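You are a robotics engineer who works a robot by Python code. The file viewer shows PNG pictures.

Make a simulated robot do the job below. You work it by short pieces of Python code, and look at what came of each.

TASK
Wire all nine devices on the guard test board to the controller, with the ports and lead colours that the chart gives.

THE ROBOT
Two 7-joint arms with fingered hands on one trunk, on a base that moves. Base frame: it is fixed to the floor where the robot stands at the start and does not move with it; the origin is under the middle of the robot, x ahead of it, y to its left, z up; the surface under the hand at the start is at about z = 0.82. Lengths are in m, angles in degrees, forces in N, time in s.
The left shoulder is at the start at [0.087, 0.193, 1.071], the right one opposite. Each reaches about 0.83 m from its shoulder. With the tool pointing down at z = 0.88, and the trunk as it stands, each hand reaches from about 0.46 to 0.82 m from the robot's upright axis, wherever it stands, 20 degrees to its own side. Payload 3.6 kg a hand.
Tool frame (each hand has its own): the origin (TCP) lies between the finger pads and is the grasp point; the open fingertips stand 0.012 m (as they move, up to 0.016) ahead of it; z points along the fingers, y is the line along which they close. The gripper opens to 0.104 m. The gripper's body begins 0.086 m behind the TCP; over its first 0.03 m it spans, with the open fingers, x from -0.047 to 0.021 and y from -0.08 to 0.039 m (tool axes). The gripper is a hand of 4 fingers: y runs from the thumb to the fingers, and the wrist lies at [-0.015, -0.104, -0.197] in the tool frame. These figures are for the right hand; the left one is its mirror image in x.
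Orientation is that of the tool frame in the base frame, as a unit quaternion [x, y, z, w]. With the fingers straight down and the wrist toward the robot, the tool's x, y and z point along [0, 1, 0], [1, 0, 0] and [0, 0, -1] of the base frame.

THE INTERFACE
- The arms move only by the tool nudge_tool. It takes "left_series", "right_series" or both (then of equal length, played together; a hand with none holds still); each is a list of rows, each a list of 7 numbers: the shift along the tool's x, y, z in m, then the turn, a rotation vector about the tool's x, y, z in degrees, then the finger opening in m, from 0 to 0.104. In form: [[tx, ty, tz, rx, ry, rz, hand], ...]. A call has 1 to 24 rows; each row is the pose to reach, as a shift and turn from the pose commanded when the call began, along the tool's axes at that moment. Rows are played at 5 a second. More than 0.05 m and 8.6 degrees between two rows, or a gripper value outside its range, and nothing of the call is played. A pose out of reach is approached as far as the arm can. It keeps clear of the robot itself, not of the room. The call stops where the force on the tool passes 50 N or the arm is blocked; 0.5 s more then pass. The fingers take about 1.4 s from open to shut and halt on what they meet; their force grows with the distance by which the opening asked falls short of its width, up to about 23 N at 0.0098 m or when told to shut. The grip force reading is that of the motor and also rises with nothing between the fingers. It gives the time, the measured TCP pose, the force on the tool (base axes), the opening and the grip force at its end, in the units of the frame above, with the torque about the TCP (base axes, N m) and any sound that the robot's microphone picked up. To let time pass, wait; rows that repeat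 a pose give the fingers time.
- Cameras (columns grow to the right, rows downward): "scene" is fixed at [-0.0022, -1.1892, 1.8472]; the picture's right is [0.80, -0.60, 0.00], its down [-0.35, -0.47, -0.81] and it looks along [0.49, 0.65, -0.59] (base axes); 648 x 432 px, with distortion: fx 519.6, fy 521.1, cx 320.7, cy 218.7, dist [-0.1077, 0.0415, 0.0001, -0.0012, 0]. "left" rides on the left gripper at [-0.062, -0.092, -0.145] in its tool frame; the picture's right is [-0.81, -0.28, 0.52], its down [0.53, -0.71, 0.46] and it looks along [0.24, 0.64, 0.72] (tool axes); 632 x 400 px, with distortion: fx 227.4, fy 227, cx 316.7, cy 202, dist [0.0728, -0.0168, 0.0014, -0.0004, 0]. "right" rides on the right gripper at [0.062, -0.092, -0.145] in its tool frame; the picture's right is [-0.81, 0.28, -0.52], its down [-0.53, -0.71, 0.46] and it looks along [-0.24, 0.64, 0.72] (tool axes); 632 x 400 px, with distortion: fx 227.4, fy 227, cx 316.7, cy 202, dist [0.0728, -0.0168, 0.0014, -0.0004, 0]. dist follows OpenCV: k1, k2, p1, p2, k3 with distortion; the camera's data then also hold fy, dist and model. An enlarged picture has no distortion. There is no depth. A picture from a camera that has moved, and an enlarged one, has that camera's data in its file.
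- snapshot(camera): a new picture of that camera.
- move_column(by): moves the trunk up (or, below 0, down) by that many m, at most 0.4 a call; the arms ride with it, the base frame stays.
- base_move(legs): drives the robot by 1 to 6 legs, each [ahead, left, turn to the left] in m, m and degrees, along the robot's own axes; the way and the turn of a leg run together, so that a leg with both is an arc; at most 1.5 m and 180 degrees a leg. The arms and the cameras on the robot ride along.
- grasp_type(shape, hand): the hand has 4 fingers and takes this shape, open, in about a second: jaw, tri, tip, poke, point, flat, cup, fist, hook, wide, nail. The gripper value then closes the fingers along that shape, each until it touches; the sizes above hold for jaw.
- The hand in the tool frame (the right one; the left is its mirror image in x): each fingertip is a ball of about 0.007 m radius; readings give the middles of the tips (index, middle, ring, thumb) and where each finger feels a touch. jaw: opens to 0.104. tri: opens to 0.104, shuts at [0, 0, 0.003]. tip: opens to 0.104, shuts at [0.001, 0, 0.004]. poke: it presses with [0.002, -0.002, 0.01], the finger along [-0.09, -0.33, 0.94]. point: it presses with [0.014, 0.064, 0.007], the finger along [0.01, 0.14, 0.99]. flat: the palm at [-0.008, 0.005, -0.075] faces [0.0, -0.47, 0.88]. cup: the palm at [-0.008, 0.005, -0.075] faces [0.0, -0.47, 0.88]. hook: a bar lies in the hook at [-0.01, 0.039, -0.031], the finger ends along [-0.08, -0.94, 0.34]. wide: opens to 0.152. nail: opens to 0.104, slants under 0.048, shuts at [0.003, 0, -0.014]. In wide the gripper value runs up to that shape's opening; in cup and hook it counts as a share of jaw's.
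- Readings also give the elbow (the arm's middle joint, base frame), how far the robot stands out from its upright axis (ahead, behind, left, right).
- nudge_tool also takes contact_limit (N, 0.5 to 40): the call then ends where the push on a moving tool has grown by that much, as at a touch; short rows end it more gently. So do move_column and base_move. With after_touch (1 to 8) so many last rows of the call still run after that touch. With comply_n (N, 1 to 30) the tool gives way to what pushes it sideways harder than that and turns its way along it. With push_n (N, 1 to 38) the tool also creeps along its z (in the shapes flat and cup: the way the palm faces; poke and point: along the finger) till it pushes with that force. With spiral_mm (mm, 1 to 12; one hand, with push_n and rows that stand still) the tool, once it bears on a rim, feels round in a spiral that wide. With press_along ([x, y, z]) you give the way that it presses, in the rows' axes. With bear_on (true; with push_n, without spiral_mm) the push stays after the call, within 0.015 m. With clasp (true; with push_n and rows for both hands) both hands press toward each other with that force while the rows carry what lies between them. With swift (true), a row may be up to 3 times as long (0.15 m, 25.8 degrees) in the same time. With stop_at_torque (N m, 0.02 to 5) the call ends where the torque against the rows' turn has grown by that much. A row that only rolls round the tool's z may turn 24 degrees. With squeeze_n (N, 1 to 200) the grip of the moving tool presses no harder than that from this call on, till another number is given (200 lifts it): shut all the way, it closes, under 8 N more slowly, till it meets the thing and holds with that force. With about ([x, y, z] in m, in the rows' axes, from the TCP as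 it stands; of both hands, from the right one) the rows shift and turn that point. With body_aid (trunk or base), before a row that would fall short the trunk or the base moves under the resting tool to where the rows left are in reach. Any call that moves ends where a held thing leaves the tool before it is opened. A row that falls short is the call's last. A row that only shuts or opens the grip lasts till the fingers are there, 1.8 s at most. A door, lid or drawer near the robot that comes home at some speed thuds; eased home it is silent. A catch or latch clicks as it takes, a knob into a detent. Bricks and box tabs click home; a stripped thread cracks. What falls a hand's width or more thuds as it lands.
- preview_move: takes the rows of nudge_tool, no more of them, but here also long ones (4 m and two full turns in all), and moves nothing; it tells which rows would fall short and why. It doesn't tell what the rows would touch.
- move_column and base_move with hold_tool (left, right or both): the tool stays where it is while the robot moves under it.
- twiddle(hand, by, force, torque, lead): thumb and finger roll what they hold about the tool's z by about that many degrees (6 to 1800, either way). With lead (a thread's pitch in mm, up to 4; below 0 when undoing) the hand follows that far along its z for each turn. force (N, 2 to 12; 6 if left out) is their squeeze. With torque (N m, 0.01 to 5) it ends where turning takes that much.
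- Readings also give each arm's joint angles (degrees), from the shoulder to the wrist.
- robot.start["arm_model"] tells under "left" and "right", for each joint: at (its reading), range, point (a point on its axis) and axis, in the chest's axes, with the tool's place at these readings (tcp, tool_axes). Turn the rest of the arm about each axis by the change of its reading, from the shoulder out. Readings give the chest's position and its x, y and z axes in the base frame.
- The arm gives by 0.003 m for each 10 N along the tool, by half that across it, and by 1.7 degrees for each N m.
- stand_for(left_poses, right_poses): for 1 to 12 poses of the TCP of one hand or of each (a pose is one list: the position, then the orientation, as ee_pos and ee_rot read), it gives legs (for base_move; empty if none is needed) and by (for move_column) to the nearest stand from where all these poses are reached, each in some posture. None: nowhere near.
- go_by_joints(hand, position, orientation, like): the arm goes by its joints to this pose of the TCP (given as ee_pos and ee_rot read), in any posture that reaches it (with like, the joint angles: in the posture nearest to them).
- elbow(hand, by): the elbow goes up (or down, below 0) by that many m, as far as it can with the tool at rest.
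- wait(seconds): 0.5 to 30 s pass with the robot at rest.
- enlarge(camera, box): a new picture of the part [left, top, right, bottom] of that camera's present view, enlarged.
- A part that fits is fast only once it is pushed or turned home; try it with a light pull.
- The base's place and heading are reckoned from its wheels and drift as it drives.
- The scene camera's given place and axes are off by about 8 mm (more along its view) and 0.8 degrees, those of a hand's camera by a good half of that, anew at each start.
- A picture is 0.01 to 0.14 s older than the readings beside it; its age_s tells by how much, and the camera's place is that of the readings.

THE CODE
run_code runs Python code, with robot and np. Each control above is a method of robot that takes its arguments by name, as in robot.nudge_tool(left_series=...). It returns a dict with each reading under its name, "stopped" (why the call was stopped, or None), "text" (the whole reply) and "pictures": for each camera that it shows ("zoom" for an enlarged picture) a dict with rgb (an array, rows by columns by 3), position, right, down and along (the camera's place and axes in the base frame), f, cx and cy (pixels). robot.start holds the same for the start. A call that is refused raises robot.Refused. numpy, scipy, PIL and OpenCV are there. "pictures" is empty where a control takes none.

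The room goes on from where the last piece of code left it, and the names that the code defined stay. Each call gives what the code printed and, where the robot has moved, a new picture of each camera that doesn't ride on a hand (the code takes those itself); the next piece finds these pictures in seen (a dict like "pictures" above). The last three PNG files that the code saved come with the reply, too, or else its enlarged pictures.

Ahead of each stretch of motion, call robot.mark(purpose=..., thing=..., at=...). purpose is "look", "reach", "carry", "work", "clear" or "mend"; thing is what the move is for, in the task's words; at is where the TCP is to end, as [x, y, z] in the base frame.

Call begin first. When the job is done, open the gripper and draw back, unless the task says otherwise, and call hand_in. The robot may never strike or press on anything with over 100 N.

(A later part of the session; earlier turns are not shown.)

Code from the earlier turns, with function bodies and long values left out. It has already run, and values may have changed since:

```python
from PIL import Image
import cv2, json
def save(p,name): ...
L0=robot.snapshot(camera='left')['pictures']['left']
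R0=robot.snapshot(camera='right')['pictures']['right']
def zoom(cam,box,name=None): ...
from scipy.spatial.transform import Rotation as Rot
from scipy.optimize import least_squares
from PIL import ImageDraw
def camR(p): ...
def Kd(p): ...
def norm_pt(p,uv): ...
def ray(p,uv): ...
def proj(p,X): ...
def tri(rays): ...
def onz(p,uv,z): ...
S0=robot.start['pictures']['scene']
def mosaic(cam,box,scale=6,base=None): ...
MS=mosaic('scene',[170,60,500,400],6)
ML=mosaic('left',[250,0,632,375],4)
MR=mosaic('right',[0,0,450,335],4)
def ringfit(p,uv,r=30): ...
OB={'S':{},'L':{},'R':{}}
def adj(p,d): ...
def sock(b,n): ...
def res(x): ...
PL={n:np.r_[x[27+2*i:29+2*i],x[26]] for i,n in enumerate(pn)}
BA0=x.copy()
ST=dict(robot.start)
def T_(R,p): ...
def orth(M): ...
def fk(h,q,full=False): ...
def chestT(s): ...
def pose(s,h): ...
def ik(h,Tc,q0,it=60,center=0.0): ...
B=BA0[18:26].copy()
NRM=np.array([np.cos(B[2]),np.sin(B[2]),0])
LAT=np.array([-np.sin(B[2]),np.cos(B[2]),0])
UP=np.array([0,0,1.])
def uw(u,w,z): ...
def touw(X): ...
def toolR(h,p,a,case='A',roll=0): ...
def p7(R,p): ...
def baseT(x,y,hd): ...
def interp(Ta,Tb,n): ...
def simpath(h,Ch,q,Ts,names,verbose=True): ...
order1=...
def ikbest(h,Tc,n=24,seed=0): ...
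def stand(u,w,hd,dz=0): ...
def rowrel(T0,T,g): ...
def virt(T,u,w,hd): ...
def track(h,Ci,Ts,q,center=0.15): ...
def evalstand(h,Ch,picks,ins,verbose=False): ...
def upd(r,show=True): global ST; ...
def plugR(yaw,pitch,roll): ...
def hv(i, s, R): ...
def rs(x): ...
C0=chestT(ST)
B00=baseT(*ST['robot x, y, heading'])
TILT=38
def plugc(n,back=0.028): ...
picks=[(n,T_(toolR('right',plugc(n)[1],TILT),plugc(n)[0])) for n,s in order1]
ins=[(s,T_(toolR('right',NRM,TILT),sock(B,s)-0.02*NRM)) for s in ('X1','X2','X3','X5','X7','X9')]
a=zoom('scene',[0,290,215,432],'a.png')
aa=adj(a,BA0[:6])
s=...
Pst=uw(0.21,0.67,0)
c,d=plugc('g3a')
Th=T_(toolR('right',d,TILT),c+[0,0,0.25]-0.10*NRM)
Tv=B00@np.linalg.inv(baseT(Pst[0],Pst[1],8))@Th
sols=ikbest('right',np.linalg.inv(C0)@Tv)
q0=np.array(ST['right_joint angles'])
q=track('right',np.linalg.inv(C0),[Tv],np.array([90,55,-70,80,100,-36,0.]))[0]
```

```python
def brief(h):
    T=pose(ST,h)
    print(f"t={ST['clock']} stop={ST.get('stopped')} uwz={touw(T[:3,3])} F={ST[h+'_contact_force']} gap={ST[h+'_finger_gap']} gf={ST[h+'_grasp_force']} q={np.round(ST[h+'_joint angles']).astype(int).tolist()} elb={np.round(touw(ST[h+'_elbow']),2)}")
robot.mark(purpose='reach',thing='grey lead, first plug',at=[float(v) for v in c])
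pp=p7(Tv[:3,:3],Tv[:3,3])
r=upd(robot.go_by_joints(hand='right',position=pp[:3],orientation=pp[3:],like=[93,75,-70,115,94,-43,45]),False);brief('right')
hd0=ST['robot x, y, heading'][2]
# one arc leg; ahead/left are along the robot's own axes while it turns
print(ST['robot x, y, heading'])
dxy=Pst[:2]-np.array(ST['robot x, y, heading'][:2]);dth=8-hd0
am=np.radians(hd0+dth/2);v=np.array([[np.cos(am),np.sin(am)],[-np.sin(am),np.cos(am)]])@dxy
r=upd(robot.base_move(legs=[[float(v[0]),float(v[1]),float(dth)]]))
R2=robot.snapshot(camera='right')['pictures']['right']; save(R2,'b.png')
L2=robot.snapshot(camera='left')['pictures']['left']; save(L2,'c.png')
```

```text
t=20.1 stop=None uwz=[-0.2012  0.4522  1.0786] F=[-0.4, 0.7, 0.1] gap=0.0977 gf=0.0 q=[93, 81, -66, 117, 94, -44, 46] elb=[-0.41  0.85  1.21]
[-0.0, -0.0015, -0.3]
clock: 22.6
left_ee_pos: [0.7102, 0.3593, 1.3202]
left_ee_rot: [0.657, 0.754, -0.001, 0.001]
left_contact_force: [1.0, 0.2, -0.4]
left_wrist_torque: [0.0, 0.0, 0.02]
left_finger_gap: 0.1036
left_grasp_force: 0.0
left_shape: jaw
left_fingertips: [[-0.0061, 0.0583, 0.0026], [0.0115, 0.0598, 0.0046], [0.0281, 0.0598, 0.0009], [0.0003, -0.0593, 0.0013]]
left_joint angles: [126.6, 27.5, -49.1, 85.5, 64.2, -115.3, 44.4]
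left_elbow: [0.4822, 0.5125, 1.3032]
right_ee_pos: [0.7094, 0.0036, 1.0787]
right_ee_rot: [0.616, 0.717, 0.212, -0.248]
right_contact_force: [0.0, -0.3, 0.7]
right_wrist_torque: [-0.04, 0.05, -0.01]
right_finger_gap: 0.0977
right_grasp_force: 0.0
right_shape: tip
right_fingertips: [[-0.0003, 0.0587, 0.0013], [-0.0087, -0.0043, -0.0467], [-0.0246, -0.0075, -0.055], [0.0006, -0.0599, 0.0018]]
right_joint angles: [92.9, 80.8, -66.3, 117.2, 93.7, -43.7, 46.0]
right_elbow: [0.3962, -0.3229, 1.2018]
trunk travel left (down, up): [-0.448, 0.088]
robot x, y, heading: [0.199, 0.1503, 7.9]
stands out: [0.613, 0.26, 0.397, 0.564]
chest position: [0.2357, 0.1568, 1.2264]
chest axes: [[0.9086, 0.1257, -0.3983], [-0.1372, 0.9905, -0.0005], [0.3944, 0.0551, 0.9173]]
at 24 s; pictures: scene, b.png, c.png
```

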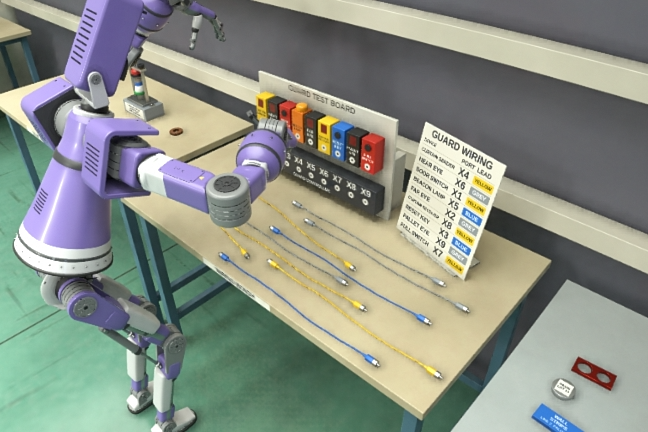

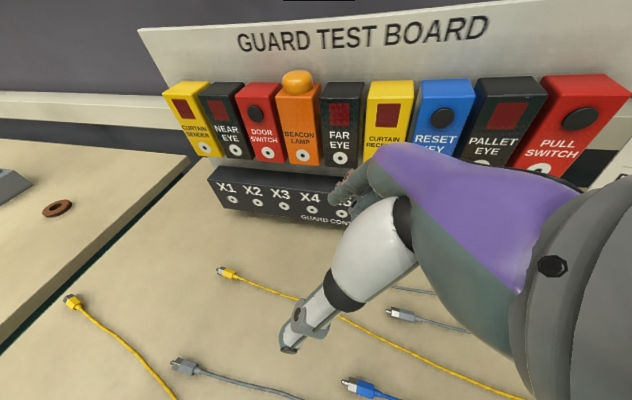

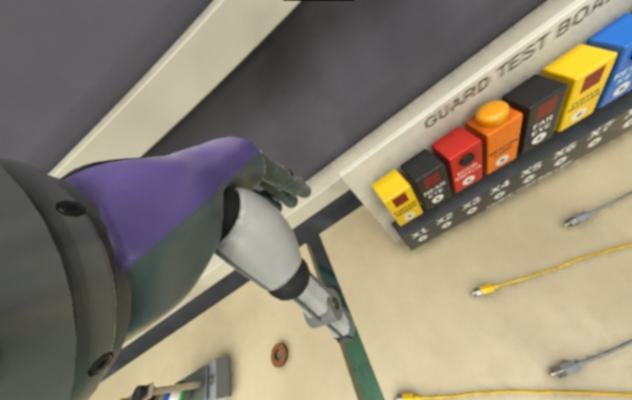

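```python
from scipy import ndimage as ndi
HE={'left':BA0[6:12].copy(),'right':BA0[12:18].copy(),'scene':BA0[0:6].copy()}
BS=BA0[18:26].copy()      # board in the true (start) frame
SOCKS=[a+str(i) for a in 'XD' for i in range(1,10)]
def setboard(b):
    global B,NRM,LAT
    B=np.array(b);NRM=np.array([np.cos(B[2]),np.sin(B[2]),0]);LAT=np.array([-np.sin(B[2]),np.cos(B[2]),0])
def sample(img,uv,order=1):
    return ndi.map_coordinates(img,[uv[...,1],uv[...,0]],order=order,mode='constant',cval=np.nan)
def pproj(p,X):
    Xc=(np.asarray(X)-p['position'])@camR(p)
    return np.stack([p['cx']+p['f']*Xc[...,0]/Xc[...,2],p['cy']+p['f']*Xc[...,1]/Xc[...,2]],-1)
def zoomat(cam,X,snap,half=None):
    W,H=(648,432) if cam=='scene' else (632,400)
    pa=adj(snap,HE[cam]);Xc=(np.array(X)-pa['position'])@camR(pa)
    if Xc[2]<0.02 or abs(Xc[0]/Xc[2])>1.6 or abs(Xc[1]/Xc[2])>1.1: return None
    uv=proj(pa,X)[0]
    if not(6<uv[0]<W-6 and 6<uv[1]<H-6): return None
    hw=half or W/12;hh=hw*H/W
    x0=min(max(uv[0]-hw,0),W-2*hw);y0=min(max(uv[1]-hh,0),H-2*hh)
    return zoom(cam,[int(round(x0)),int(round(y0)),int(round(x0+2*hw)),int(round(y0+2*hh))])
RING=0.01125
def findring(z,cam,X,b,search=0.012):
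    lat=np.array([-np.sin(b[2]),np.cos(b[2]),0]);za=adj(z,HE[cam])
    g=z['rgb'].astype(np.float32).min(2)
    s=0.0002;n=int((0.015+search)/s);ii=np.arange(-n,n+1)*s
    P=X+ii[None,:,None]*lat+ii[:,None,None]*UP
    Rr=sample(g,pproj(za,P));val=~np.isnan(Rr)
    if val.mean()<0.3: return None
    Rr0=np.where(val,Rr,np.nanmedian(Rr)).astype(np.float32)
    m=int(0.0145/s);jj=np.arange(-m,m+1)*s;rr=np.hypot(jj[:,None],jj[None,:])
    t=((rr<RING)&(rr>0.0035)).astype(np.float32)
    cc=cv2.matchTemplate(Rr0,t,cv2.TM_CCOEFF_NORMED);_,mx,_,loc=cv2.minMaxLoc(cc)
    if mx<0.35: return None
    c=np.array(loc,float)+m
    th=np.linspace(0,2*np.pi,120,endpoint=False);D=np.stack([np.cos(th),np.sin(th)],1)
    for wid in (10,6):
        rad=np.arange(-wid,wid+.01,0.25)+RING/s
        pr=sample(ndi.gaussian_filter(Rr0,1.0),c+D[:,None,:]*rad[None,:,None])
        ok=sample(val.astype(float),c+D*(rad[-1]+2))>0.99
        gr=-np.gradient(pr,axis=1)*4;gr=np.nan_to_num(gr);j=gr.argmax(1);st=gr.max(1)
        w=np.clip(gr-0.6*st[:,None],0,None);re=(w*rad).sum(1)/np.maximum(w.sum(1),1e-9)
        ok&=(st>0.25*np.percentile(st,85))&(j>0)&(j<len(rad)-1)
        if ok.sum()<45: return None
        pts=c+D[ok]*re[ok,None]
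        f=least_squares(lambda x:np.r_[np.linalg.norm(pts-x[:2],axis=1)-x[2],(x[2]-RING/s)*0.5],[*c,RING/s],loss='cauchy',f_scale=0.5)
        c=f.x[:2];inl=(np.abs(f.fun[:-1])<1.2).sum()
    if inl<55 or abs(f.x[2]*s-RING)>0.0008: return None
    Xf=X+(c[0]-n)*s*lat+(c[1]-n)*s*UP
    uv=pproj(za,Xf)
    return np.array([(uv[0]-z['cx'])/z['f'],(uv[1]-z['cy'])/z['f']]),inl,f.x[2]*s,(c-n)*s
VIEWS=[];EPOCH=1;USED=set()
def observe(cam,names=None,verbose=True,search=0.012,add=True):
    snap=robot.snapshot(camera=cam)['pictures'][cam];b=BS if cam=='scene' else B
    ob={};zs=[];msg=[]
    for n in names or SOCKS:
        if n in USED: continue
        X=sock(b,n);r=None
        z=None
        for zz in zs:
            uv=pproj(adj(zz,HE[cam]),X+np.array([[0,0,1],[0,0,-1],LAT,-LAT])*(0.013+search/2))
            if (uv>2).all() and (uv<np.array(zz['rgb'].shape[1::-1])-2).all(): z=zz
        if z is None:
            z=zoomat(cam,X,snap)
            if z is None: continue
            zs.append(z)
        r=findring(z,cam,X,b,search)
        if r is not None: ob[n]=r[0];msg.append(f"{n}:{r[1]},{r[2]*1000:.1f},{np.round(r[3]*1000,1).tolist()}")
    v=dict(cam=cam,epoch=0 if cam=='scene' else EPOCH,ob=ob,snap=snap,**{k:snap[k] for k in('position','right','down','along')})
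    if verbose: print(cam,' '.join(msg))
    if add and len(ob)>=3: VIEWS.append(v)
    return v
for cam,p,c in (('scene',MS,'S'),('left',ML,'L'),('right',MR,'R')):
    ob={}
    for n in SOCKS:
        if n in OB[c]:
            r=findring(p,cam,sock(BS,n),BS,0.004)
            if r is not None: ob[n]=r[0]
    print(cam,len(ob),r)
    VIEWS.append(dict(cam=cam,epoch=0,ob=ob,**{k:p[k] for k in('position','right','down','along')}))
vR=observe('right');vL=observe('left')
```

```text
scene 18 (array([ 0.0893, -0.1   ]), np.int64(120), np.float64(0.011103312894827286), array([ 0.0001, -0.0001]))
left 14 (array([ 0.4642, -0.762 ]), np.int64(120), np.float64(0.011289429281769453), array([ 0.0001, -0.0001]))
right 14 (array([ 0.1076, -0.4849]), np.int64(120), np.float64(0.011120388580894851), array([-0.0002, -0.0001]))
right X1:120,11.0,[-4.7, 3.3] X2:120,11.0,[-3.8, 2.9] X3:120,11.0,[-3.2, 2.6] X4:120,11.1,[-2.6, 2.2] X5:120,11.1,[-2.1, 1.8] D1:120,11.0,[-4.4, 1.6] D2:120,11.0,[-3.6, 1.4] D3:120,11.0,[-3.0, 1.2] D4:120,11.0,[-2.5, 0.9] D5:120,11.0,[-2.2, 0.7] D9:65,11.1,[-2.1, -0.1]
left X1:119,11.3,[-1.4, 0.3] X2:119,11.3,[-1.3, 0.6] X3:120,11.3,[-1.2, 0.9] X4:117,11.2,[-1.0, 1.2] X5:118,11.2,[-0.8, 1.5] X6:118,11.2,[-0.5, 1.9] X7:116,11.2,[-0.3, 2.1] D1:120,11.2,[-1.5, 0.3] D2:120,11.2,[-1.4, 0.5] D3:120,11.2,[-1.3, 0.8] D4:120,11.2,[-1.1, 1.0] D5:120,11.1,[-0.9, 1.2] D6:120,11.1,[-0.5, 1.6] D7:120,11.1,[-0.1, 1.9]
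at 36 s; pictures: 134_zoom.png, 135_zoom.png, 136_zoom.png
```

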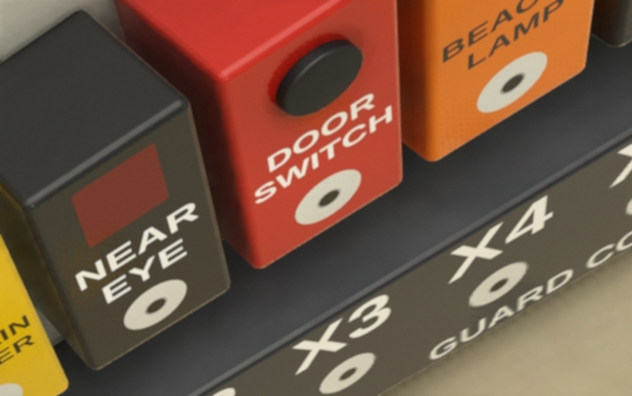

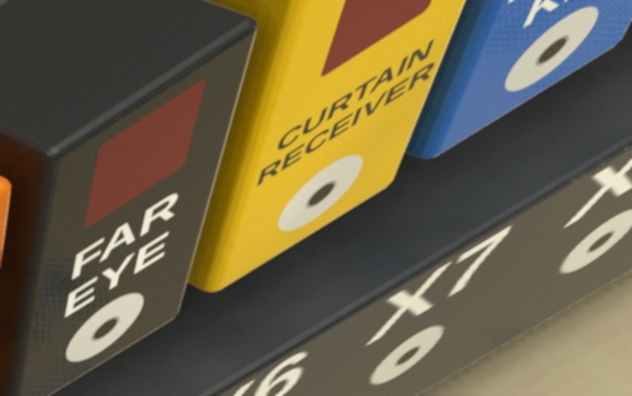

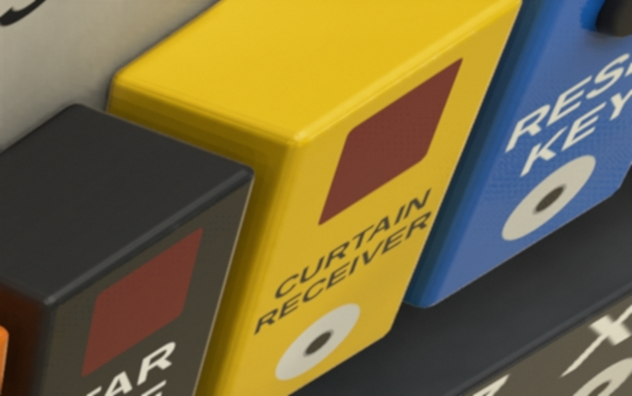

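```python
EP={0:BS[:3].copy(),1:BS[:3].copy()};DIM=np.array([0.06,BS[4],BS[5]])
def bvec(e,dim=None,ep=None):
    dim=DIM if dim is None else dim
    return np.r_[EP[e] if ep is None else ep,dim,0,0]
def socks(b,names):
    lat=np.array([-np.sin(b[2]),np.cos(b[2]),0])
    return np.array([[b[0],b[1],b[4] if n[0]=='X' else b[5]] for n in names])-np.array([int(n[1])-5 for n in names])[:,None]*b[3]*lat
def campose(v,he,dv=None):
    R0=v.get('_R')
    if R0 is None: R0=v['_R']=camR(v)
    d=he if dv is None else he+dv
    return R0@Rot.from_rotvec(d[3:]).as_matrix(),np.array(v['position'])+R0@d[:3]
SIGP,SIGR=0.0006,np.radians(0.12)
def vres(v,he,b,dv):
    R,p=campose(v,he,dv);ns=list(v['ob']);Xc=(socks(b,ns)-p)@R
    return ((Xc[:,:2]/Xc[:,2:]-np.array([v['ob'][n] for n in ns]))/(0.00012 if v['cam']=='scene' else 0.0003)).ravel()
def calib(verbose=True):
    global DIM,BS
    from scipy.sparse import lil_matrix
    cams=['scene','left','right'];eps=sorted({v['epoch'] for v in VIEWS})
    x0=np.r_[np.concatenate([HE[c] for c in cams]),DIM,np.concatenate([EP[e] for e in eps]),np.concatenate([v.get('dv',np.zeros(6)) for v in VIEWS])]
    o=21+3*len(eps)
    def f(x):
        r=[]
        for i,c in enumerate(cams):
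            sp,sr=(0.007,np.radians(.6)) if c=='scene' else (0.003,np.radians(.35))
            r+=[x[6*i:6*i+3]/sp,x[6*i+3:6*i+6]/sr]
        for j,v in enumerate(VIEWS):
            i=cams.index(v['cam']);e=eps.index(v['epoch']);dv=x[o+6*j:o+6*j+6];k=0.01 if v['cam']=='scene' else 1
            r+=[dv[:3]/SIGP/k,dv[3:]/SIGR/k,vres(v,x[6*i:6*i+6],bvec(0,x[18:21],x[21+3*e:24+3*e]),dv)]
        return np.concatenate(r)
    S=lil_matrix((len(f(x0)),len(x0)));S[:18,:18]=1;row=18
    for j,v in enumerate(VIEWS):
        n=6+2*len(v['ob']);i=cams.index(v['cam']);e=eps.index(v['epoch'])
        for a_,b_ in ((6*i,6*i+6),(18,21),(21+3*e,24+3*e),(o+6*j,o+6*j+6)): S[row:row+n,a_:b_]=1
        row+=n
    from scipy.optimize._numdiff import approx_derivative,group_columns
    S=S.tocsr();G=group_columns(S)
    s=least_squares(f,x0,jac=lambda x:approx_derivative(f,x,method='2-point',abs_step=1e-7,sparsity=(S,G)).toarray(),loss='soft_l1',x_scale=0.001,max_nfev=40);x=s.x
    sd=np.sqrt(np.diag(np.linalg.inv(s.jac.T@s.jac)))
    for i,c in enumerate(cams): HE[c]=x[6*i:6*i+6].copy()
    DIM=x[18:21].copy()
    for i,e in enumerate(eps): EP[e]=x[21+3*i:24+3*i].copy()
    for j,v in enumerate(VIEWS): v['dv']=x[o+6*j:o+6*j+6].copy()
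    BS=bvec(0);setboard(bvec(EPOCH))
    U=np.array([1000]*3+[57.3]*3)
    if verbose:
        print('cost',round(s.cost,1),'n',len(s.fun),'max',np.abs(s.fun).max().round(1))
        for i,c in enumerate(cams): print(c,np.round(HE[c]*U,2),'+-',np.round(sd[6*i:6*i+6]*U,2))
        print('dim',DIM,sd[18:21],'EP0',EP[0],'EP',EP[EPOCH],sd[o-3:o]); print('last dv',[np.round(v['dv']*U,2) for v in VIEWS[-2:]])
calib()
```

```text
cost 7.3 n 190 max 1.9
scene [-1.26  3.47 -1.92 -0.47 -0.08  0.31] +- [4.5  2.6  5.39 0.06 0.16 0.12]
left [-0.04  1.28 -2.85  0.14 -0.4   0.38] +- [2.07 2.35 2.23 0.13 0.13 0.16]
right [ 0.66 -5.68  1.    0.06 -0.15  0.21] +- [1.72 2.38 2.14 0.12 0.15 0.17]
dim [0.0602 0.8961 1.0266] [0.0002 0.0022 0.0019] EP0 [0.8967 0.0585 0.1747] EP [0.8962 0.0573 0.1759] [0.0029 0.0017 0.0036]
last dv [array([ 0.04,  0.16, -0.15, -0.05, -0.08, -0.05]), array([-0.11, -0.05,  0.2 ,  0.01,  0.01,  0.05])]
at 36 s; pictures: none, as the robot has not moved
```

```python
from scipy.interpolate import BSpline
GAP={'left':0.104,'right':0.104}
def mkpath(T0,pts,R1,rspan=(0,1),step=0.04,astep=7.5,nmin=3,nmax=24,ease=True):
    """B-spline through control points pts (the last is the end); orientation blends over rspan of the way"""
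    P=np.array([T0[:3,3]]+[np.array(p,float) for p in pts]);k=min(2,len(P)-1)
    kn=np.r_[[0]*k,np.linspace(0,1,len(P)-k+1),[1]*k];tt=np.linspace(0,1,400);C=BSpline(kn,P,k)(tt)
    s=np.r_[0,np.cumsum(np.linalg.norm(np.diff(C,axis=0),axis=1))];L=s[-1];fr=s/L if L>1e-6 else tt
    rv=Rot.from_matrix(T0[:3,:3].T@R1).as_rotvec();ang=np.degrees(np.linalg.norm(rv))
    w=np.clip((fr-rspan[0])/(rspan[1]-rspan[0]),0,1);w=0.6*w+0.4*w*w*(3-2*w)
    cost=np.r_[0,np.cumsum(np.maximum(np.diff(s)/step,np.diff(w)*ang/astep)+1e-9)]
    n=int(np.clip(np.ceil(cost[-1]+(2 if ease else 0)),nmin,nmax))
    v=np.ones(n)
    if ease and n>=5: v[0]=0.45;v[1]=0.85;v[-1]=0.3;v[-2]=0.7
    elif ease and n>=3: v[0]=0.7;v[-1]=0.5
    u=np.cumsum(v)/v.sum()*cost[-1]
    return [T_(T0[:3,:3]@Rot.from_rotvec(rv*np.interp(x,cost,w)).as_matrix(),[np.interp(x,cost,C[:,i]) for i in range(3)]) for x in u]
def play(h,Ts,g=None,check=True,T0=None,**kw):
    T0=pose(ST,h) if T0 is None else T0
    if g is None: g=GAP[h]
    gs=g if hasattr(g,'__len__') else [g]*len(Ts)
    rows=[rowrel(T0,T,float(gg)) for T,gg in zip(Ts,gs)]
    if check:
        pr=robot.preview_move(**{h+'_series':rows})
        if 'every row is in reach' not in pr['text']: raise RuntimeError(pr['text'])
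    r=robot.nudge_tool(**{h+'_series':rows},**kw);upd(r,False);GAP[h]=float(gs[-1]);brief(h)
    for l in r['text'].split('\n'):
        if any(w in l for w in('sound','short','touch','stopp','sank','went','slid','heard','micro')): print('   >',l)
    return r
def remap(X,b0,b1):
    d=np.array(X,float)-[b0[0],b0[1],b0[4]];return Rot.from_euler('z',b1[2]-b0[2]).apply(d)+[b1[0],b1[1],b1[4]]
def plugnow(n,back=0.028):
    t,c=remap(PL[n+'_t'],BA0[18:26],B),remap(PL[n+'_c'],BA0[18:26],B);d=(t-c)/np.linalg.norm(t-c);return t-back*d,d
c,d=plugnow('g3a');print(c,d)
Rg=toolR('right',d,TILT);hov=c-0.04*d+0.05*UP-0.01*Rg[:,1]
Ts=mkpath(pose(ST,'right'),[hov+[0,0,0.08]-0.02*d,hov],Rg)
robot.mark(purpose='reach',thing='grey lead, first plug',at=[float(v) for v in c])
r=play('right',Ts,np.linspace(0.09,0.036,len(Ts)))
print(r['text'])
s=robot.snapshot(camera='right')['pictures']['right'];z=zoomat('right',c,s);save(s,'a.png');save(z,'b.png')
```

```text
[0.8102 0.0195 0.8278] [-0.1604  0.9871  0.    ]
t=38.5 stop=None uwz=[-0.0638  0.1034  0.8771] F=[0.4, 0.1, -0.6] gap=0.0364 gf=0.2 q=[75, 59, -68, 78, 111, -31, 4] elb=[-0.24  0.48  1.11]
clock: 38.5
left_ee_pos: [0.7089, 0.3589, 1.3203]
left_ee_rot: [0.657, 0.754, -0.001, 0.001]
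left_contact_force: [0.9, 0.0, 0.1]
left_wrist_torque: [0.03, 0.03, -0.02]
left_finger_gap: 0.1036
left_grasp_force: 0.1
left_shape: jaw
left_fingertips: [[-0.0061, 0.0583, 0.0026], [0.0115, 0.0598, 0.0046], [0.0281, 0.0598, 0.0009], [0.0003, -0.0593, 0.0013]]
left_joint angles: [126.8, 27.5, -49.1, 85.4, 64.2, -115.4, 44.4]
left_elbow: [0.4842, 0.514, 1.3026]
right_ee_pos: [0.8056, -0.0236, 0.8771]
right_ee_rot: [0.613, 0.719, 0.211, -0.249]
right_contact_force: [0.4, 0.1, -0.6]
right_wrist_torque: [0.0, -0.01, -0.01]
right_finger_gap: 0.0364
right_grasp_force: 0.2
right_shape: tip
right_fingertips: [[0.0015, 0.0242, 0.0042], [-0.0087, -0.0043, -0.0467], [-0.025, -0.0064, -0.0558], [0.0008, -0.0228, 0.0025]]
right_joint angles: [74.6, 59.3, -68.4, 78.1, 110.9, -30.6, 4.3]
right_elbow: [0.4643, -0.2644, 1.1122]
right joints allow a turn about the tool's z of: [0.0, -50.0]
trunk travel left (down, up): [-0.448, 0.088]
robot x, y, heading: [0.1993, 0.1505, 7.9]
stands out: [0.627, 0.26, 0.396, 0.522]
chest position: [0.2378, 0.1574, 1.2258]
chest axes: [[0.9081, 0.1258, -0.3994], [-0.1372, 0.9905, 0.0], [0.3956, 0.0548, 0.9168]]
at 38 s; pictures: scene, a.png, b.png
```

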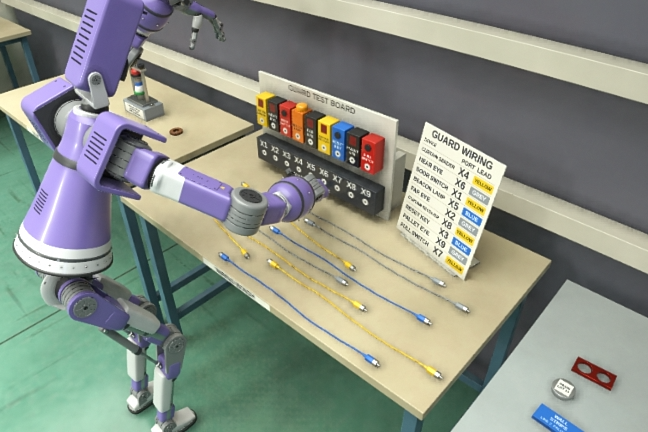

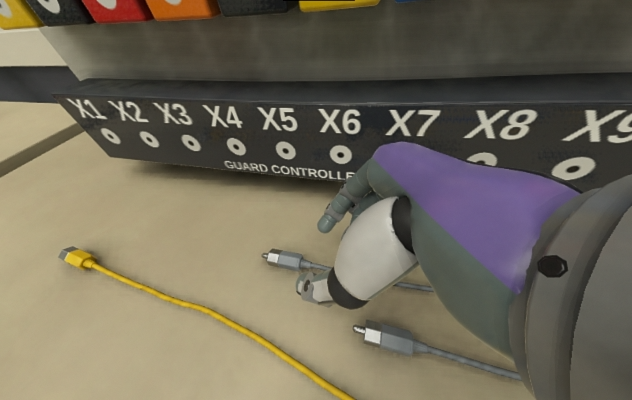

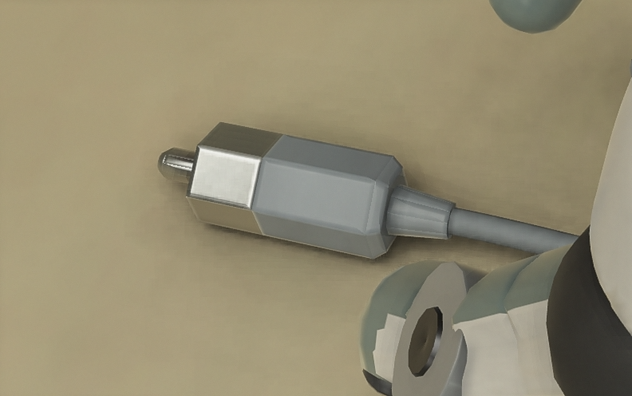

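```python
PD=dict(R=0.0082,Lc=0.0115,Lb=0.0315,Lp=0.009,rp=0.00235,ch=0.0015,Le=0.044,rb0=0.0040,rb1=0.0028)
def model_edges(R,o,C,pd=None,smin=-1):
    """visible edge samples: points, tangents (world), weights"""
    pd=pd or PD;c=R.T@(C-o);P=[];Tn=[];W=[]
    def seg(a,b,n,w):
        a=np.array(a,float);b=np.array(b,float);t=(np.arange(n)+0.5)/n*0.9+0.05
        p=a+(b-a)*t[:,None];k=p[:,0]>smin
        P.append(p[k]);Tn.append(np.repeat([(b-a)/np.linalg.norm(b-a)],k.sum(),0));W.append(np.full(k.sum(),w))
    ap=pd['R']*np.cos(np.pi/6)
    vis=[c[1]*np.cos(np.radians(60*i+30))+c[2]*np.sin(np.radians(60*i+30))>ap for i in range(6)]
    for i in range(6):
        if vis[i] or vis[i-1]:
            seg(hv(i,0,pd['R']),hv(i,-pd['Lc'],pd['R']),8,1.0)
            if vis[i]!=vis[i-1]: seg(hv(i,-pd['Lc'],pd['R']-0.0001),hv(i,-pd['Lb'],pd['R']-0.0001),10,0.7)
        if vis[i]:
            seg(hv(i,-pd['Lc'],pd['R']),hv(i+1,-pd['Lc'],pd['R']),5,0.8)
        if vis[i] or c[0]>0: seg(hv(i,0,pd['R']),hv(i+1,0,pd['R']),5,1.0)
    e=np.array([0,c[1],c[2]]);dd=np.linalg.norm(e);e/=dd;sdir=np.cross([1,0,0],e);X=np.array([1.,0,0])
    s0=max(0.0,-c[0]/dd*pd['R']*1.1)+0.0005 if c[0]<0 else 0.0005
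    for sg in (1,-1):
        if s0<pd['Lp']-pd['ch']-0.001: seg(X*s0+sg*sdir*pd['rp'],X*(pd['Lp']-pd['ch'])+sg*sdir*pd['rp'],6,1.5)
        seg(X*(pd['Lp']-pd['ch'])+sg*sdir*pd['rp'],X*pd['Lp']+sg*sdir*(pd['rp']-0.001),2,0.5)
        seg(-X*0.036+sg*sdir*(pd['rb0']-0.0003),-X*pd['Le']+sg*sdir*pd['rb1'],4,0.4)
    tip=X*pd['Lp']+e*(pd['rp']-0.001)*np.sign(pd['Lp']-c[0])
    seg(tip-sdir*0.0006,tip+sdir*0.0006,3,1.0)
    P=np.vstack(P);Tn=np.vstack(Tn);return P@R.T+o,Tn@R.T,np.concatenate(W)
def gradimg(rgb,sig):
    f=rgb.astype(np.float32);lab=np.dstack([np.log(f.mean(2)+25)*70,(f[...,0]-f[...,2])/(f.mean(2)+25)*160])
    lab=cv2.GaussianBlur(lab,(0,0),sig)
    return cv2.Sobel(lab,cv2.CV_32F,1,0)/8*sig,cv2.Sobel(lab,cv2.CV_32F,0,1)/8*sig
def edge_strength(G,uv,n):
    u=uv.reshape(-1,1,2).astype(np.float32)
    gx=cv2.remap(G[0],u[...,0],u[...,1],cv2.INTER_LINEAR).reshape(*uv.shape[:-1],2);gy=cv2.remap(G[1],u[...,0],u[...,1],cv2.INTER_LINEAR).reshape(*uv.shape[:-1],2)
    a=np.linalg.norm(gx*n[...,0:1]+gy*n[...,1:2],axis=-1);b=np.linalg.norm(gx*n[...,1:2]-gy*n[...,0:1],axis=-1)
    return np.clip(a-b,0,None)
def proj_edges(za,R,o,pd=None,smin=-1):
    P,Tn,W=model_edges(R,o,np.array(za['position']),pd,smin);uv=pproj(za,P);t=pproj(za,P+Tn*1e-4)-uv;t/=np.linalg.norm(t,axis=1)[:,None]
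    return P,uv,np.stack([-t[:,1],t[:,0]],1),W
def refine(views,posef,x,prior=None,smin=-1,sched=((6,2.0),(4,1.5),(3,1.0),(2,1.0))):
    """views: list of adjusted zoom pictures; posef(x)->(R,o,pd)"""
    x=np.array(x,float)
    for rng,sig in sched:
        dat=[];R,o,pd=posef(x)
        for za in views:
            G=za.setdefault('_G',{}).get(sig)
            if G is None: G=za['_G'][sig]=gradimg(za['rgb'],sig)
            P,uv,n,W=proj_edges(za,R,o,pd,smin);off=np.arange(-rng,rng+.01,0.25)
            S=edge_strength(G,uv[:,None]+n[:,None]*off[None,:,None],n[:,None])
            j=(np.sqrt(S)*np.exp(-0.5*(off/(1.2*rng))**2)).argmax(1);st=S[np.arange(len(j)),j]
            w=W*np.clip(st/5,0,1)*((j>0)&(j<len(off)-1))
            dat.append((za,(P-o)@R,uv+n*off[j][:,None],n,w))
        def f(y):
            R,o,pd2=posef(y);r=[]
            for za,Pl,m,n,w in dat:
                if pd2 is not None:
                    Pw=model_edges(R,o,np.array(za['position']),pd2,smin)[0]
                    if len(Pw)!=len(Pl): Pw=Pl@R.T+o
                else: Pw=Pl@R.T+o
                r.append(((pproj(za,Pw)-m)*n).sum(1)*np.sqrt(w))
            if prior is not None: r.append(prior(y))
            return np.concatenate(r)
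        s=least_squares(f,x,loss='cauchy',f_scale=max(0.7,rng/3),x_scale='jac',max_nfev=15);x=s.x
    return x
def score(za,R,o,sig=1.5,smin=-1):
    G=za.setdefault('_G',{}).get(sig)
    if G is None: G=za['_G'][sig]=gradimg(za['rgb'],sig)
    P,uv,n,W=proj_edges(za,R,o,None,smin);return (W*np.minimum(edge_strength(G,uv,n),8)).sum()/W.sum()
def shiftsearch(za,R,o,rad,sig=2.5,smin=-1,stp=2):
    G=za.setdefault('_G',{}).get(sig)
    if G is None: G=za['_G'][sig]=gradimg(za['rgb'],sig)
    P,uv,n,W=proj_edges(za,R,o,None,smin);g=np.arange(-rad,rad+1,stp);D=np.stack(np.meshgrid(g,g),-1).reshape(-1,2).astype(float)
    sc=np.concatenate([(np.minimum(edge_strength(G,uv[None]+D[i:i+200,None],n[None]),8)*W).sum(1)/W.sum() for i in range(0,len(D),200)])
    i=sc.argmax();return sc[i],D[i]
def overlay(za,R,o,name,smin=-1,extra=(),pd=None,scale=1.5):
    im=Image.fromarray(za['rgb']).resize((int(za['rgb'].shape[1]*scale),int(za['rgb'].shape[0]*scale)),Image.BICUBIC);dr=ImageDraw.Draw(im)
    for uv in (proj_edges(za,R,o,pd,smin)[1]+0.5)*scale-0.5: dr.ellipse([uv[0]-1,uv[1]-1,uv[0]+1,uv[1]+1],fill='red')
    for X in extra:
        uv=(pproj(za,X)+0.5)*scale-0.5;dr.ellipse([uv[0]-2,uv[1]-2,uv[0]+2,uv[1]+2],fill='cyan')
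    if name: im.save(name)
    return im
v=observe('right',verbose=True);calib()
za=adj(z,HE['right']+v['dv']);c,d=plugnow('g3a',0.009);yaw=np.arctan2(d[1],d[0])
best=[]
for roll in (0,15,30,45):
    R=plugR(yaw,0,np.radians(roll));sc,D=shiftsearch(za,R,c,30);best.append((sc,roll,D))
print(best)
sc,roll,D=max(best,key=lambda t:t[0]);o=onz(za,pproj(za,c)+D,c[2])
x=refine([za],lambda x:(plugR(x[2],0,x[3]),np.array([x[0],x[1],c[2]]),None),[o[0],o[1],yaw,np.radians(roll)])
def pf(x): return plugR(x[2],0,x[3]),np.array([x[0],x[1],c[2]]),{**PD,'R':x[4],'Lc':x[5],'Lp':x[6],'rp':x[7]}
x=refine([za],pf,np.r_[x,PD['R'],PD['Lc'],PD['Lp'],PD['rp']]);print(x[:2]-c[:2],np.degrees(x[2:4]),np.degrees(yaw),x[4:]*1000)
R,o,pd=pf(x);overlay(za,R,o,'a.png',pd=pd,scale=2);
```

```text
right X1:120,11.1,[-0.5, 0.4] X2:120,11.1,[-0.2, 0.5] X3:120,11.2,[0.0, 0.5] X4:120,11.2,[0.2, 0.6] X5:120,11.2,[0.2, 0.6] X6:120,11.2,[0.3, 0.7] X8:57,11.2,[0.1, 0.7] X9:102,11.2,[-0.1, 0.8]
cost 8.3 n 212 max 1.9
scene [-1.59  3.04  0.42 -0.46 -0.1   0.3 ] +- [4.3  2.53 4.28 0.06 0.15 0.11]
left [ 0.33  1.34 -3.06  0.14 -0.41  0.37] +- [1.96 2.36 2.22 0.13 0.12 0.15]
right [ 0.74 -5.68  0.88  0.07 -0.21  0.2 ] +- [1.72 2.38 2.12 0.11 0.14 0.15]
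dim [0.0601 0.8971 1.0273] [0.0002 0.0018 0.0017] EP0 [0.8955 0.0583 0.1751] EP [0.8955 0.0574 0.1762] [0.0028 0.0016 0.0033]
last dv [array([-0.06, -0.04,  0.29,  0.01,  0.01,  0.05]), array([ 0.31,  0.11,  0.05, -0.01, -0.09,  0.01])]
[(np.float64(4.309151275006289), 0, array([-6., 14.])), (np.float64(4.2345735302716685), 15, array([  4., -20.])), (np.float64(6.659385193276591), 30, array([ 0., -6.])), (np.float64(4.962297493079526), 45, array([ 0., -6.]))]
[0.0009 0.0004] [99.4476 31.3982] 99.2410449144138 [ 8.5154 11.425   9.7185  2.4589]
at 38 s; pictures: a.png
```

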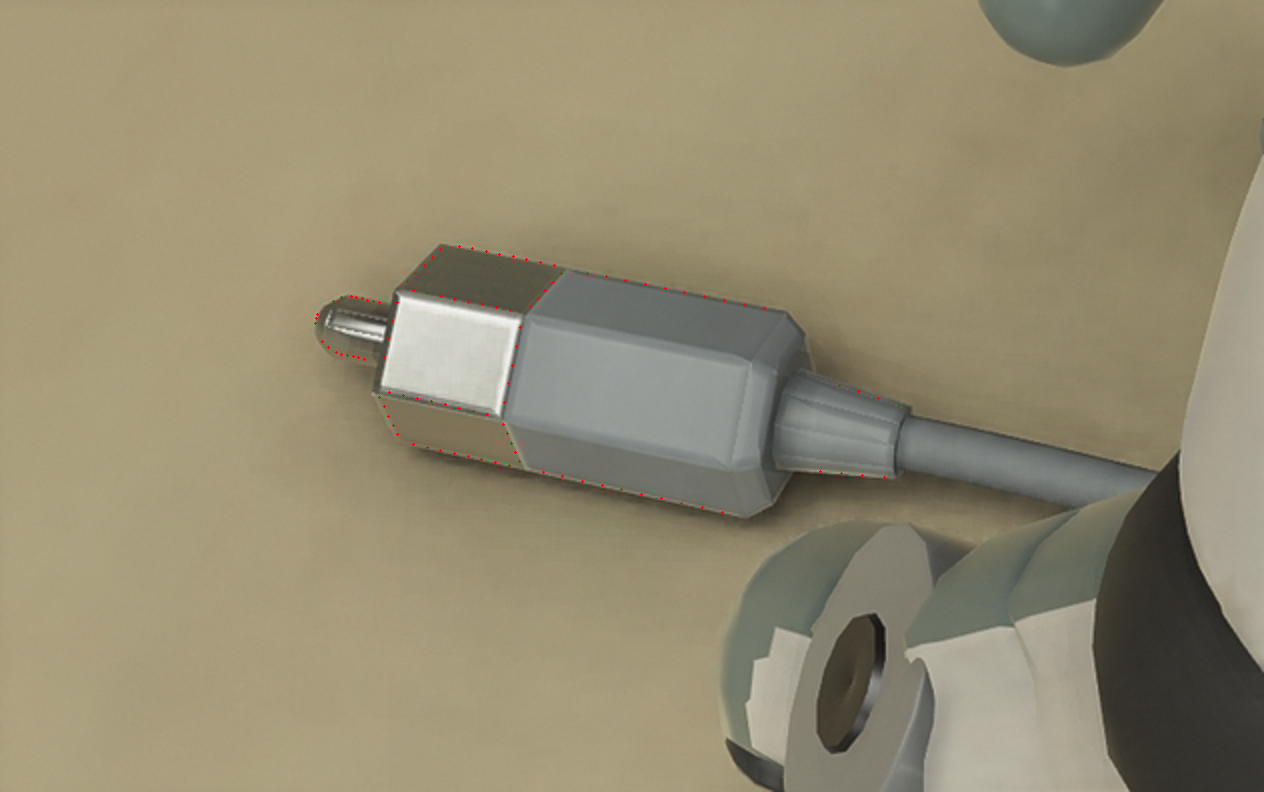

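```python
PD.update(R=0.0085,Lc=0.0114,Lp=0.0099,rp=0.00245,ch=0.002)
ZP=float(o[2])
GB=0.019
def graspT(h,o,d,dz=0.0):
    Rg=toolR(h,d,TILT);tipc=np.array([0.001 if h=='right' else -0.001,0.0005,0.0035])
    return T_(Rg,o-GB*d+dz*UP-Rg@tipc)
d=R[:,0];o1=o.copy();d1=d.copy()
Tg=graspT('right',o,d);T0=pose(ST,'right')
Ts=mkpath(T0,[Tg[:3,3]+[0,0,0.028],Tg[:3,3]+[0,0,0.007]],Tg[:3,:3],step=0.025)
r=play('right',Ts,0.034)
T0=pose(ST,'right');print(T0[:3,3]-Tg[:3,3])
Ts=[T_(Tg[:3,:3],Tg[:3,3]+[0,0,0.007-0.0015*i]) for i in range(1,8)]
r=play('right',Ts,0.034,contact_limit=2.5);print(r['text'][:200]);print(pose(ST,'right')[:3,3]-Tg[:3,3],ST['right_fingertips'])
s=robot.snapshot(camera='right')['pictures']['right'];z=zoomat('right',o-0.01*d,s);save(z,'b.png')
```

```text
t=40.0 stop=None uwz=[-0.0253  0.0907  0.8388] F=[0.4, 0.6, -0.5] gap=0.0359 gf=0.1 q=[73, 52, -70, 74, 107, -27, 5] elb=[-0.21  0.46  1.09]
[ 0.0002 -0.0005  0.0079]
t=41.7 stop=stopped in row 6 (right hand): the force on the tool changed by as much as was asked; the commanded pose now lies on the row's line, as far along as the tool got uwz=[-0.0243  0.0902  0.8322] F=[-0.5, -0.1, -0.1] gap=0.036 gf=0.1 q=[72, 51, -69, 73, 107, -27, 4] elb=[-0.21  0.46  1.08]
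   > right_touch: [-, -, -, [-0.0066, -0.0265, 0.0108]]
   > stopped in row 6 (right hand): the force on the tool changed by as much as was asked; the commanded pose now lies on the row's line, as far along as the tool got
clock: 41.7
left_ee_pos: [0.7088, 0.359, 1.3202]
left_ee_rot: [0.657, 0.754, -0.001, 0.001]
left_contact_force: [-0.2, -0.3, -0.2]
left_wrist_torque: [-0.04, 0.03, -0.02]
left_finger_gap: 0.1036
left_
[0.0005 0.0006 0.0013] [[0.0003, 0.0242, 0.0047], [-0.0087, -0.0043, -0.0467], [-0.0256, -0.0065, -0.0549], [-0.0002, -0.0243, 0.0032]]
at 42 s; pictures: scene, b.png
```

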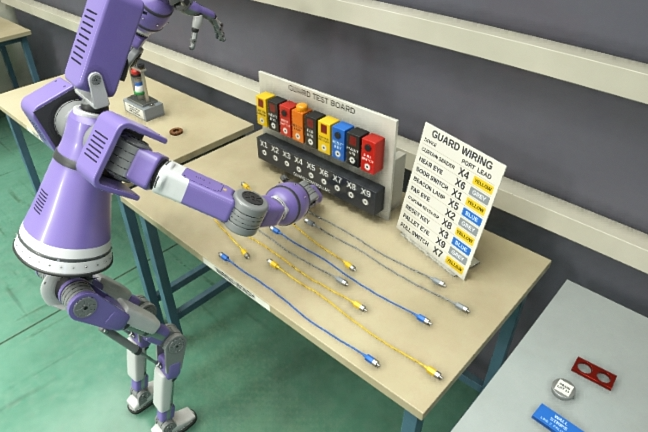

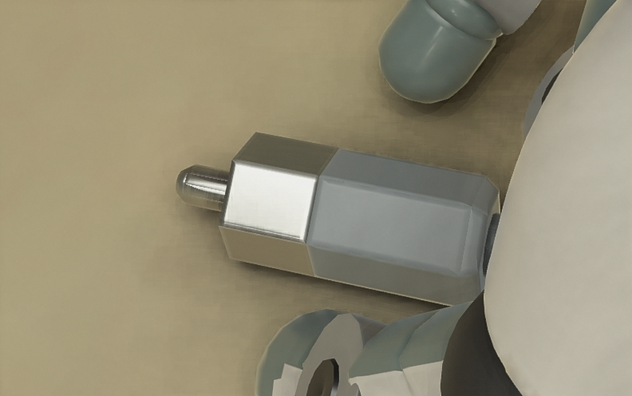

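```python
T0=pose(ST,'right')
r=play('right',[T_(T0[:3,:3],T0[:3,3]+[0,0,0.0005])],0.0,check=False)
print(ST['right_fingertips'],ST['right_contact_force'])
s=robot.snapshot(camera='right')['pictures']['right'];z=zoomat('right',o-0.01*d,s);save(z,'b.png')
```

```text
t=43.6 stop=None uwz=[-0.023   0.0903  0.8346] F=[-0.3, -0.2, 4.2] gap=0.0106 gf=23.1 q=[72, 52, -69, 73, 107, -27, 5] elb=[-0.21  0.46  1.08]
   > right_touch: [[0.0006, 0.0074, 0.0067], -, -, [0.0012, -0.0042, 0.0021]]
[[0.0011, 0.0075, 0.0016], [-0.0095, -0.0035, -0.053], [-0.0253, -0.0064, -0.0606], [0.0024, -0.006, 0.0009]] [-0.3, -0.2, 4.2]
at 44 s; pictures: scene, b.png
```

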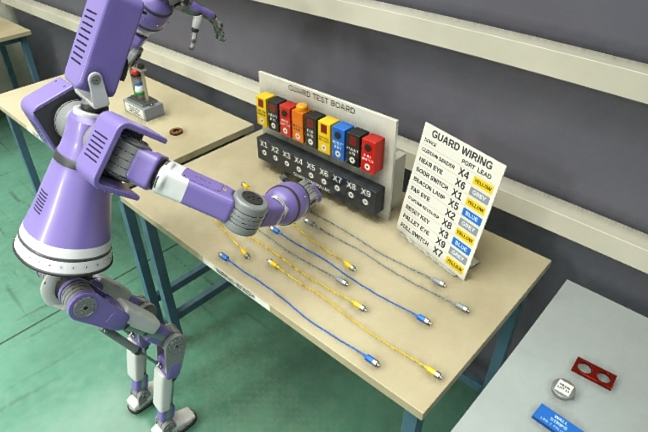

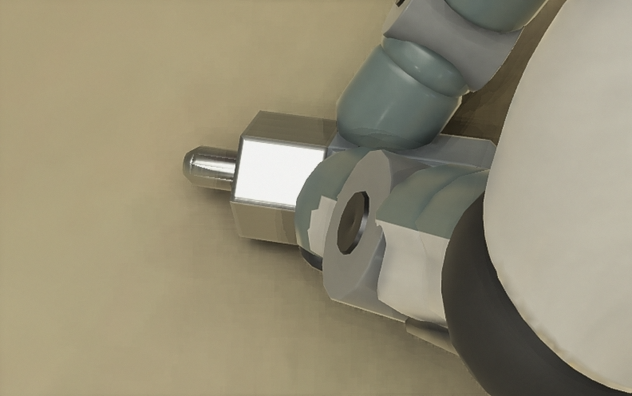

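```python
def toolcam(h,z):
    """zoom picture with its camera put into the tool frame (calibrated mount)"""
    m=1 if h=='right' else -1
    q=dict(z);q.pop('_G',None);q['position']=MOUNT[h][:3,3];q['right'],q['down'],q['along']=MOUNT[h][:3,:3].T
    return adj(q,HE[h])
MOUNT={}
for h,p in (('right',R0),('left',L0)):
    MOUNT[h]=np.linalg.inv(pose(robot.start,h))@T_(camR(p),p['position'])
    print(MOUNT[h])
print(np.linalg.inv(pose(ST,'right'))@T_(camR(s),s['position']))
def nomR(h): return toolR(h,[1,0,0],TILT).T   # plug frame (x pin, z up) in tool axes
def fit_inhand(h,z,name='a.png',init=None,smin=-0.0125,ysig=0.01,y0=0.001,verbose=True):
    za=toolcam(h,z);Rn=nomR(h);m=1 if h=='right' else -1
    g0=np.array([0.001*m,y0,0.004])
    C=np.array(za['position'])
    def pf(x): return Rn@plugR(x[3],x[4],x[5]),x[:3],None
    cands=[]
    grid=[(0,0,30)] if False else [(yw,pt,rl) for yw in(-8,0,8) for pt in(-12,0,12) for rl in(10,30,50)]
    for yw,pt,rl in grid:
        a=np.radians([yw,pt,rl]);R=Rn@plugR(*a);o=g0+GB*R[:,0]
        sc,D=shiftsearch(za,R,o,45,smin=smin,stp=3,sig=2.5)
        oo,vv=ray(za,pproj(za,o)+D);cands.append((sc,np.r_[oo+vv*np.linalg.norm(o-C),a]))
    cands.sort(key=lambda t:-t[0]);out=[]
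    def prior(x):
        R,o,_=pf(x);return np.array([((o-GB*R[:,0])[1]-y0)/ysig,x[3]/0.2,x[4]/0.3])
    for sc,x in cands[:5]:
        x=refine([za],pf,x,prior,smin,sched=((7,2.0),(5,2.0),(3,1.5),(2,1.0),(2,1.0)));R,o,_=pf(x);out.append((score(za,R,o,1.0,smin),x))
    out.sort(key=lambda t:-t[0]);sc,x=out[0];R,o,_=pf(x)
    if verbose:
        for s_,x_ in out[:3]: print(f'  score {s_:.2f} front',np.round(x_[:3]*1000,1),'ypr',np.round(np.degrees(x_[3:]),1),'grip pt',np.round((x_[:3]-GB*pf(x_)[0][:,0])*1000,1))
    if name: overlay(za,R,o,name,smin)
    return T_(R,o),sc
TP,sc=fit_inhand('right',z)
Tw=pose(ST,'right')@TP;print(Tw[:3,3]-o1,Tw[:3,0],d1)
```

```text
[[-0.8108 -0.5326 -0.2425  0.063 ]
 [ 0.2758 -0.7132  0.6444 -0.0932]
 [-0.5162  0.4556  0.7252 -0.1436]
 [ 0.      0.      0.      1.    ]]
[[-0.8103  0.5332  0.2432 -0.0619]
 [-0.2762 -0.7135  0.6439 -0.0905]
 [ 0.5169  0.4545  0.7254 -0.1441]
 [ 0.      0.      0.      1.    ]]
[[-0.8097 -0.5343 -0.2427  0.0633]
 [ 0.2768 -0.7124  0.6449 -0.0913]
 [-0.5175  0.455   0.7247 -0.1442]
 [ 0.      0.      0.      1.    ]]
  score 4.16 front [12.   0.1 17.6] ypr [ 2.3 -0.5 30.6] grip pt [-2.9  0.9  5.8]
  score 4.15 front [12.1 -0.1 17.3] ypr [ 2.8 -0.4 30.8] grip pt [-2.8  0.8  5.5]
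  score 3.96 front [ 7.3  2.4 26.8] ypr [ -1.7 -10.1  55.8] grip pt [-5.4  1.9 12.6]
[ 0.0001  0.0001 -0.0008] [-0.2037  0.979  -0.011 ] [-0.1641  0.9864  0.    ]
at 44 s; pictures: a.png
```

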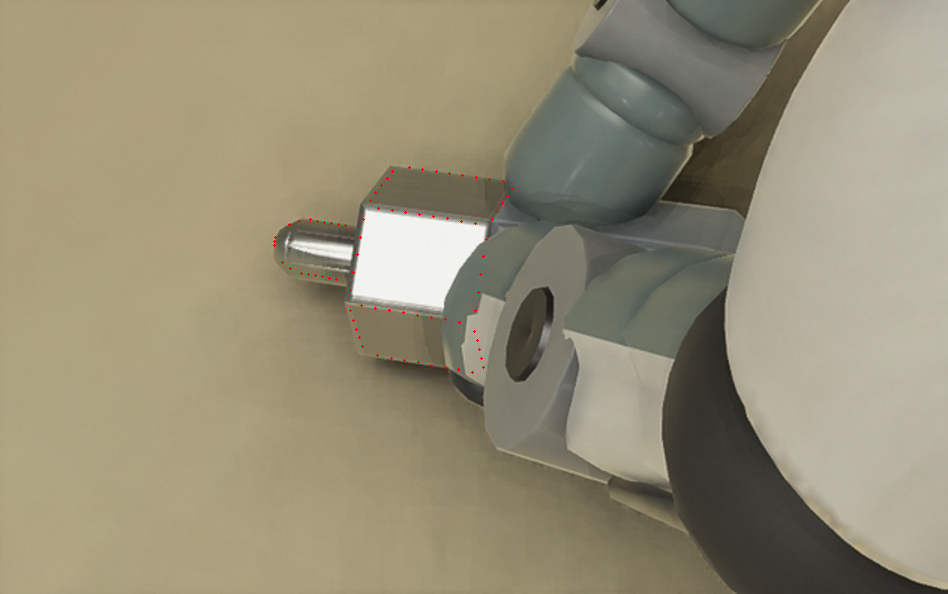

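```python
def alignR(Rtool,pdir_tool,target):
    a=Rtool@pdir_tool;ax=np.cross(a,target);s=np.linalg.norm(ax)
    return Rtool if s<1e-9 else Rot.from_rotvec(ax/s*np.arctan2(s,a@target)).as_matrix()@Rtool
def insT(h,TP,X,gap,roll=0):
    """tool pose that puts the pin tip gap in front of point X"""
    R=alignR(toolR(h,NRM,TILT,roll=roll),TP[:3,0],NRM);tip=TP[:3,3]+PD['Lp']*TP[:3,0]
    return T_(R,X-gap*NRM-R@tip)
port='X6';Ti=insT('right',TP,sock(B,port),0.012);T0=pose(ST,'right')
Ts=mkpath(T0,[T0[:3,3]+[0,0,0.04],Ti[:3,3]-0.06*NRM,Ti[:3,3]],Ti[:3,:3],rspan=(0.12,0.85),step=0.025)
print(len(Ts))
robot.mark(purpose='carry',thing='grey lead to port X6',at=[float(v) for v in Ti[:3,3]+0.022*NRM])
r=play('right',Ts,0.0);print(ST['stands out'],ST['right_fingertips'])
rr=robot.snapshot(camera='right');print(rr.keys());s=rr['pictures']['right'];save(s,'c.png')
Tw=pose(ST,'right')@TP
z=zoomat('right',Tw[:3,3]+0.003*NRM,s);TP2,sc=fit_inhand('right',z)
zs=zoomat('scene',Tw[:3,3],S0);save(zs,'b.png')
```

```text
16
t=47.4 stop=stopped in row 16 (right hand): the held thing left the tool; the commanded pose is now the measured one uwz=[-0.0598  0.049   0.9004] F=[0.8, 0.0, 0.5] gap=0.0001 gf=8.2 q=[68, 29, -52, 88, -1, -97, 139] elb=[-0.12  0.41  1.03]
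   > stopped in row 16 (right hand): the held thing left the tool; the commanded pose is now the measured one
[0.645, 0.26, 0.396, 0.403] [[0.0014, 0.0075, 0.0042], [-0.0073, -0.0035, -0.0473], [-0.0252, -0.0071, -0.0558], [-0.0003, -0.0056, 0.003]]
dict_keys(['stopped', 'text', 'taken', 'pictures'])
  score 1.55 front [21.4  5.1 16.3] ypr [ -9.8 -10.7  39.9] grip pt [9.  1.9 2.2]
  score 1.54 front [19.8  9.2 23.5] ypr [-7.8 -9.9 45. ] grip pt [7.2 6.7 9.5]
  score 0.99 front [ 6.6  2.  30.4] ypr [-2.9 -8.2  9. ] grip pt [-6.5  1.  16.7]
at 47 s; pictures: scene, c.png, a.png, b.png
```

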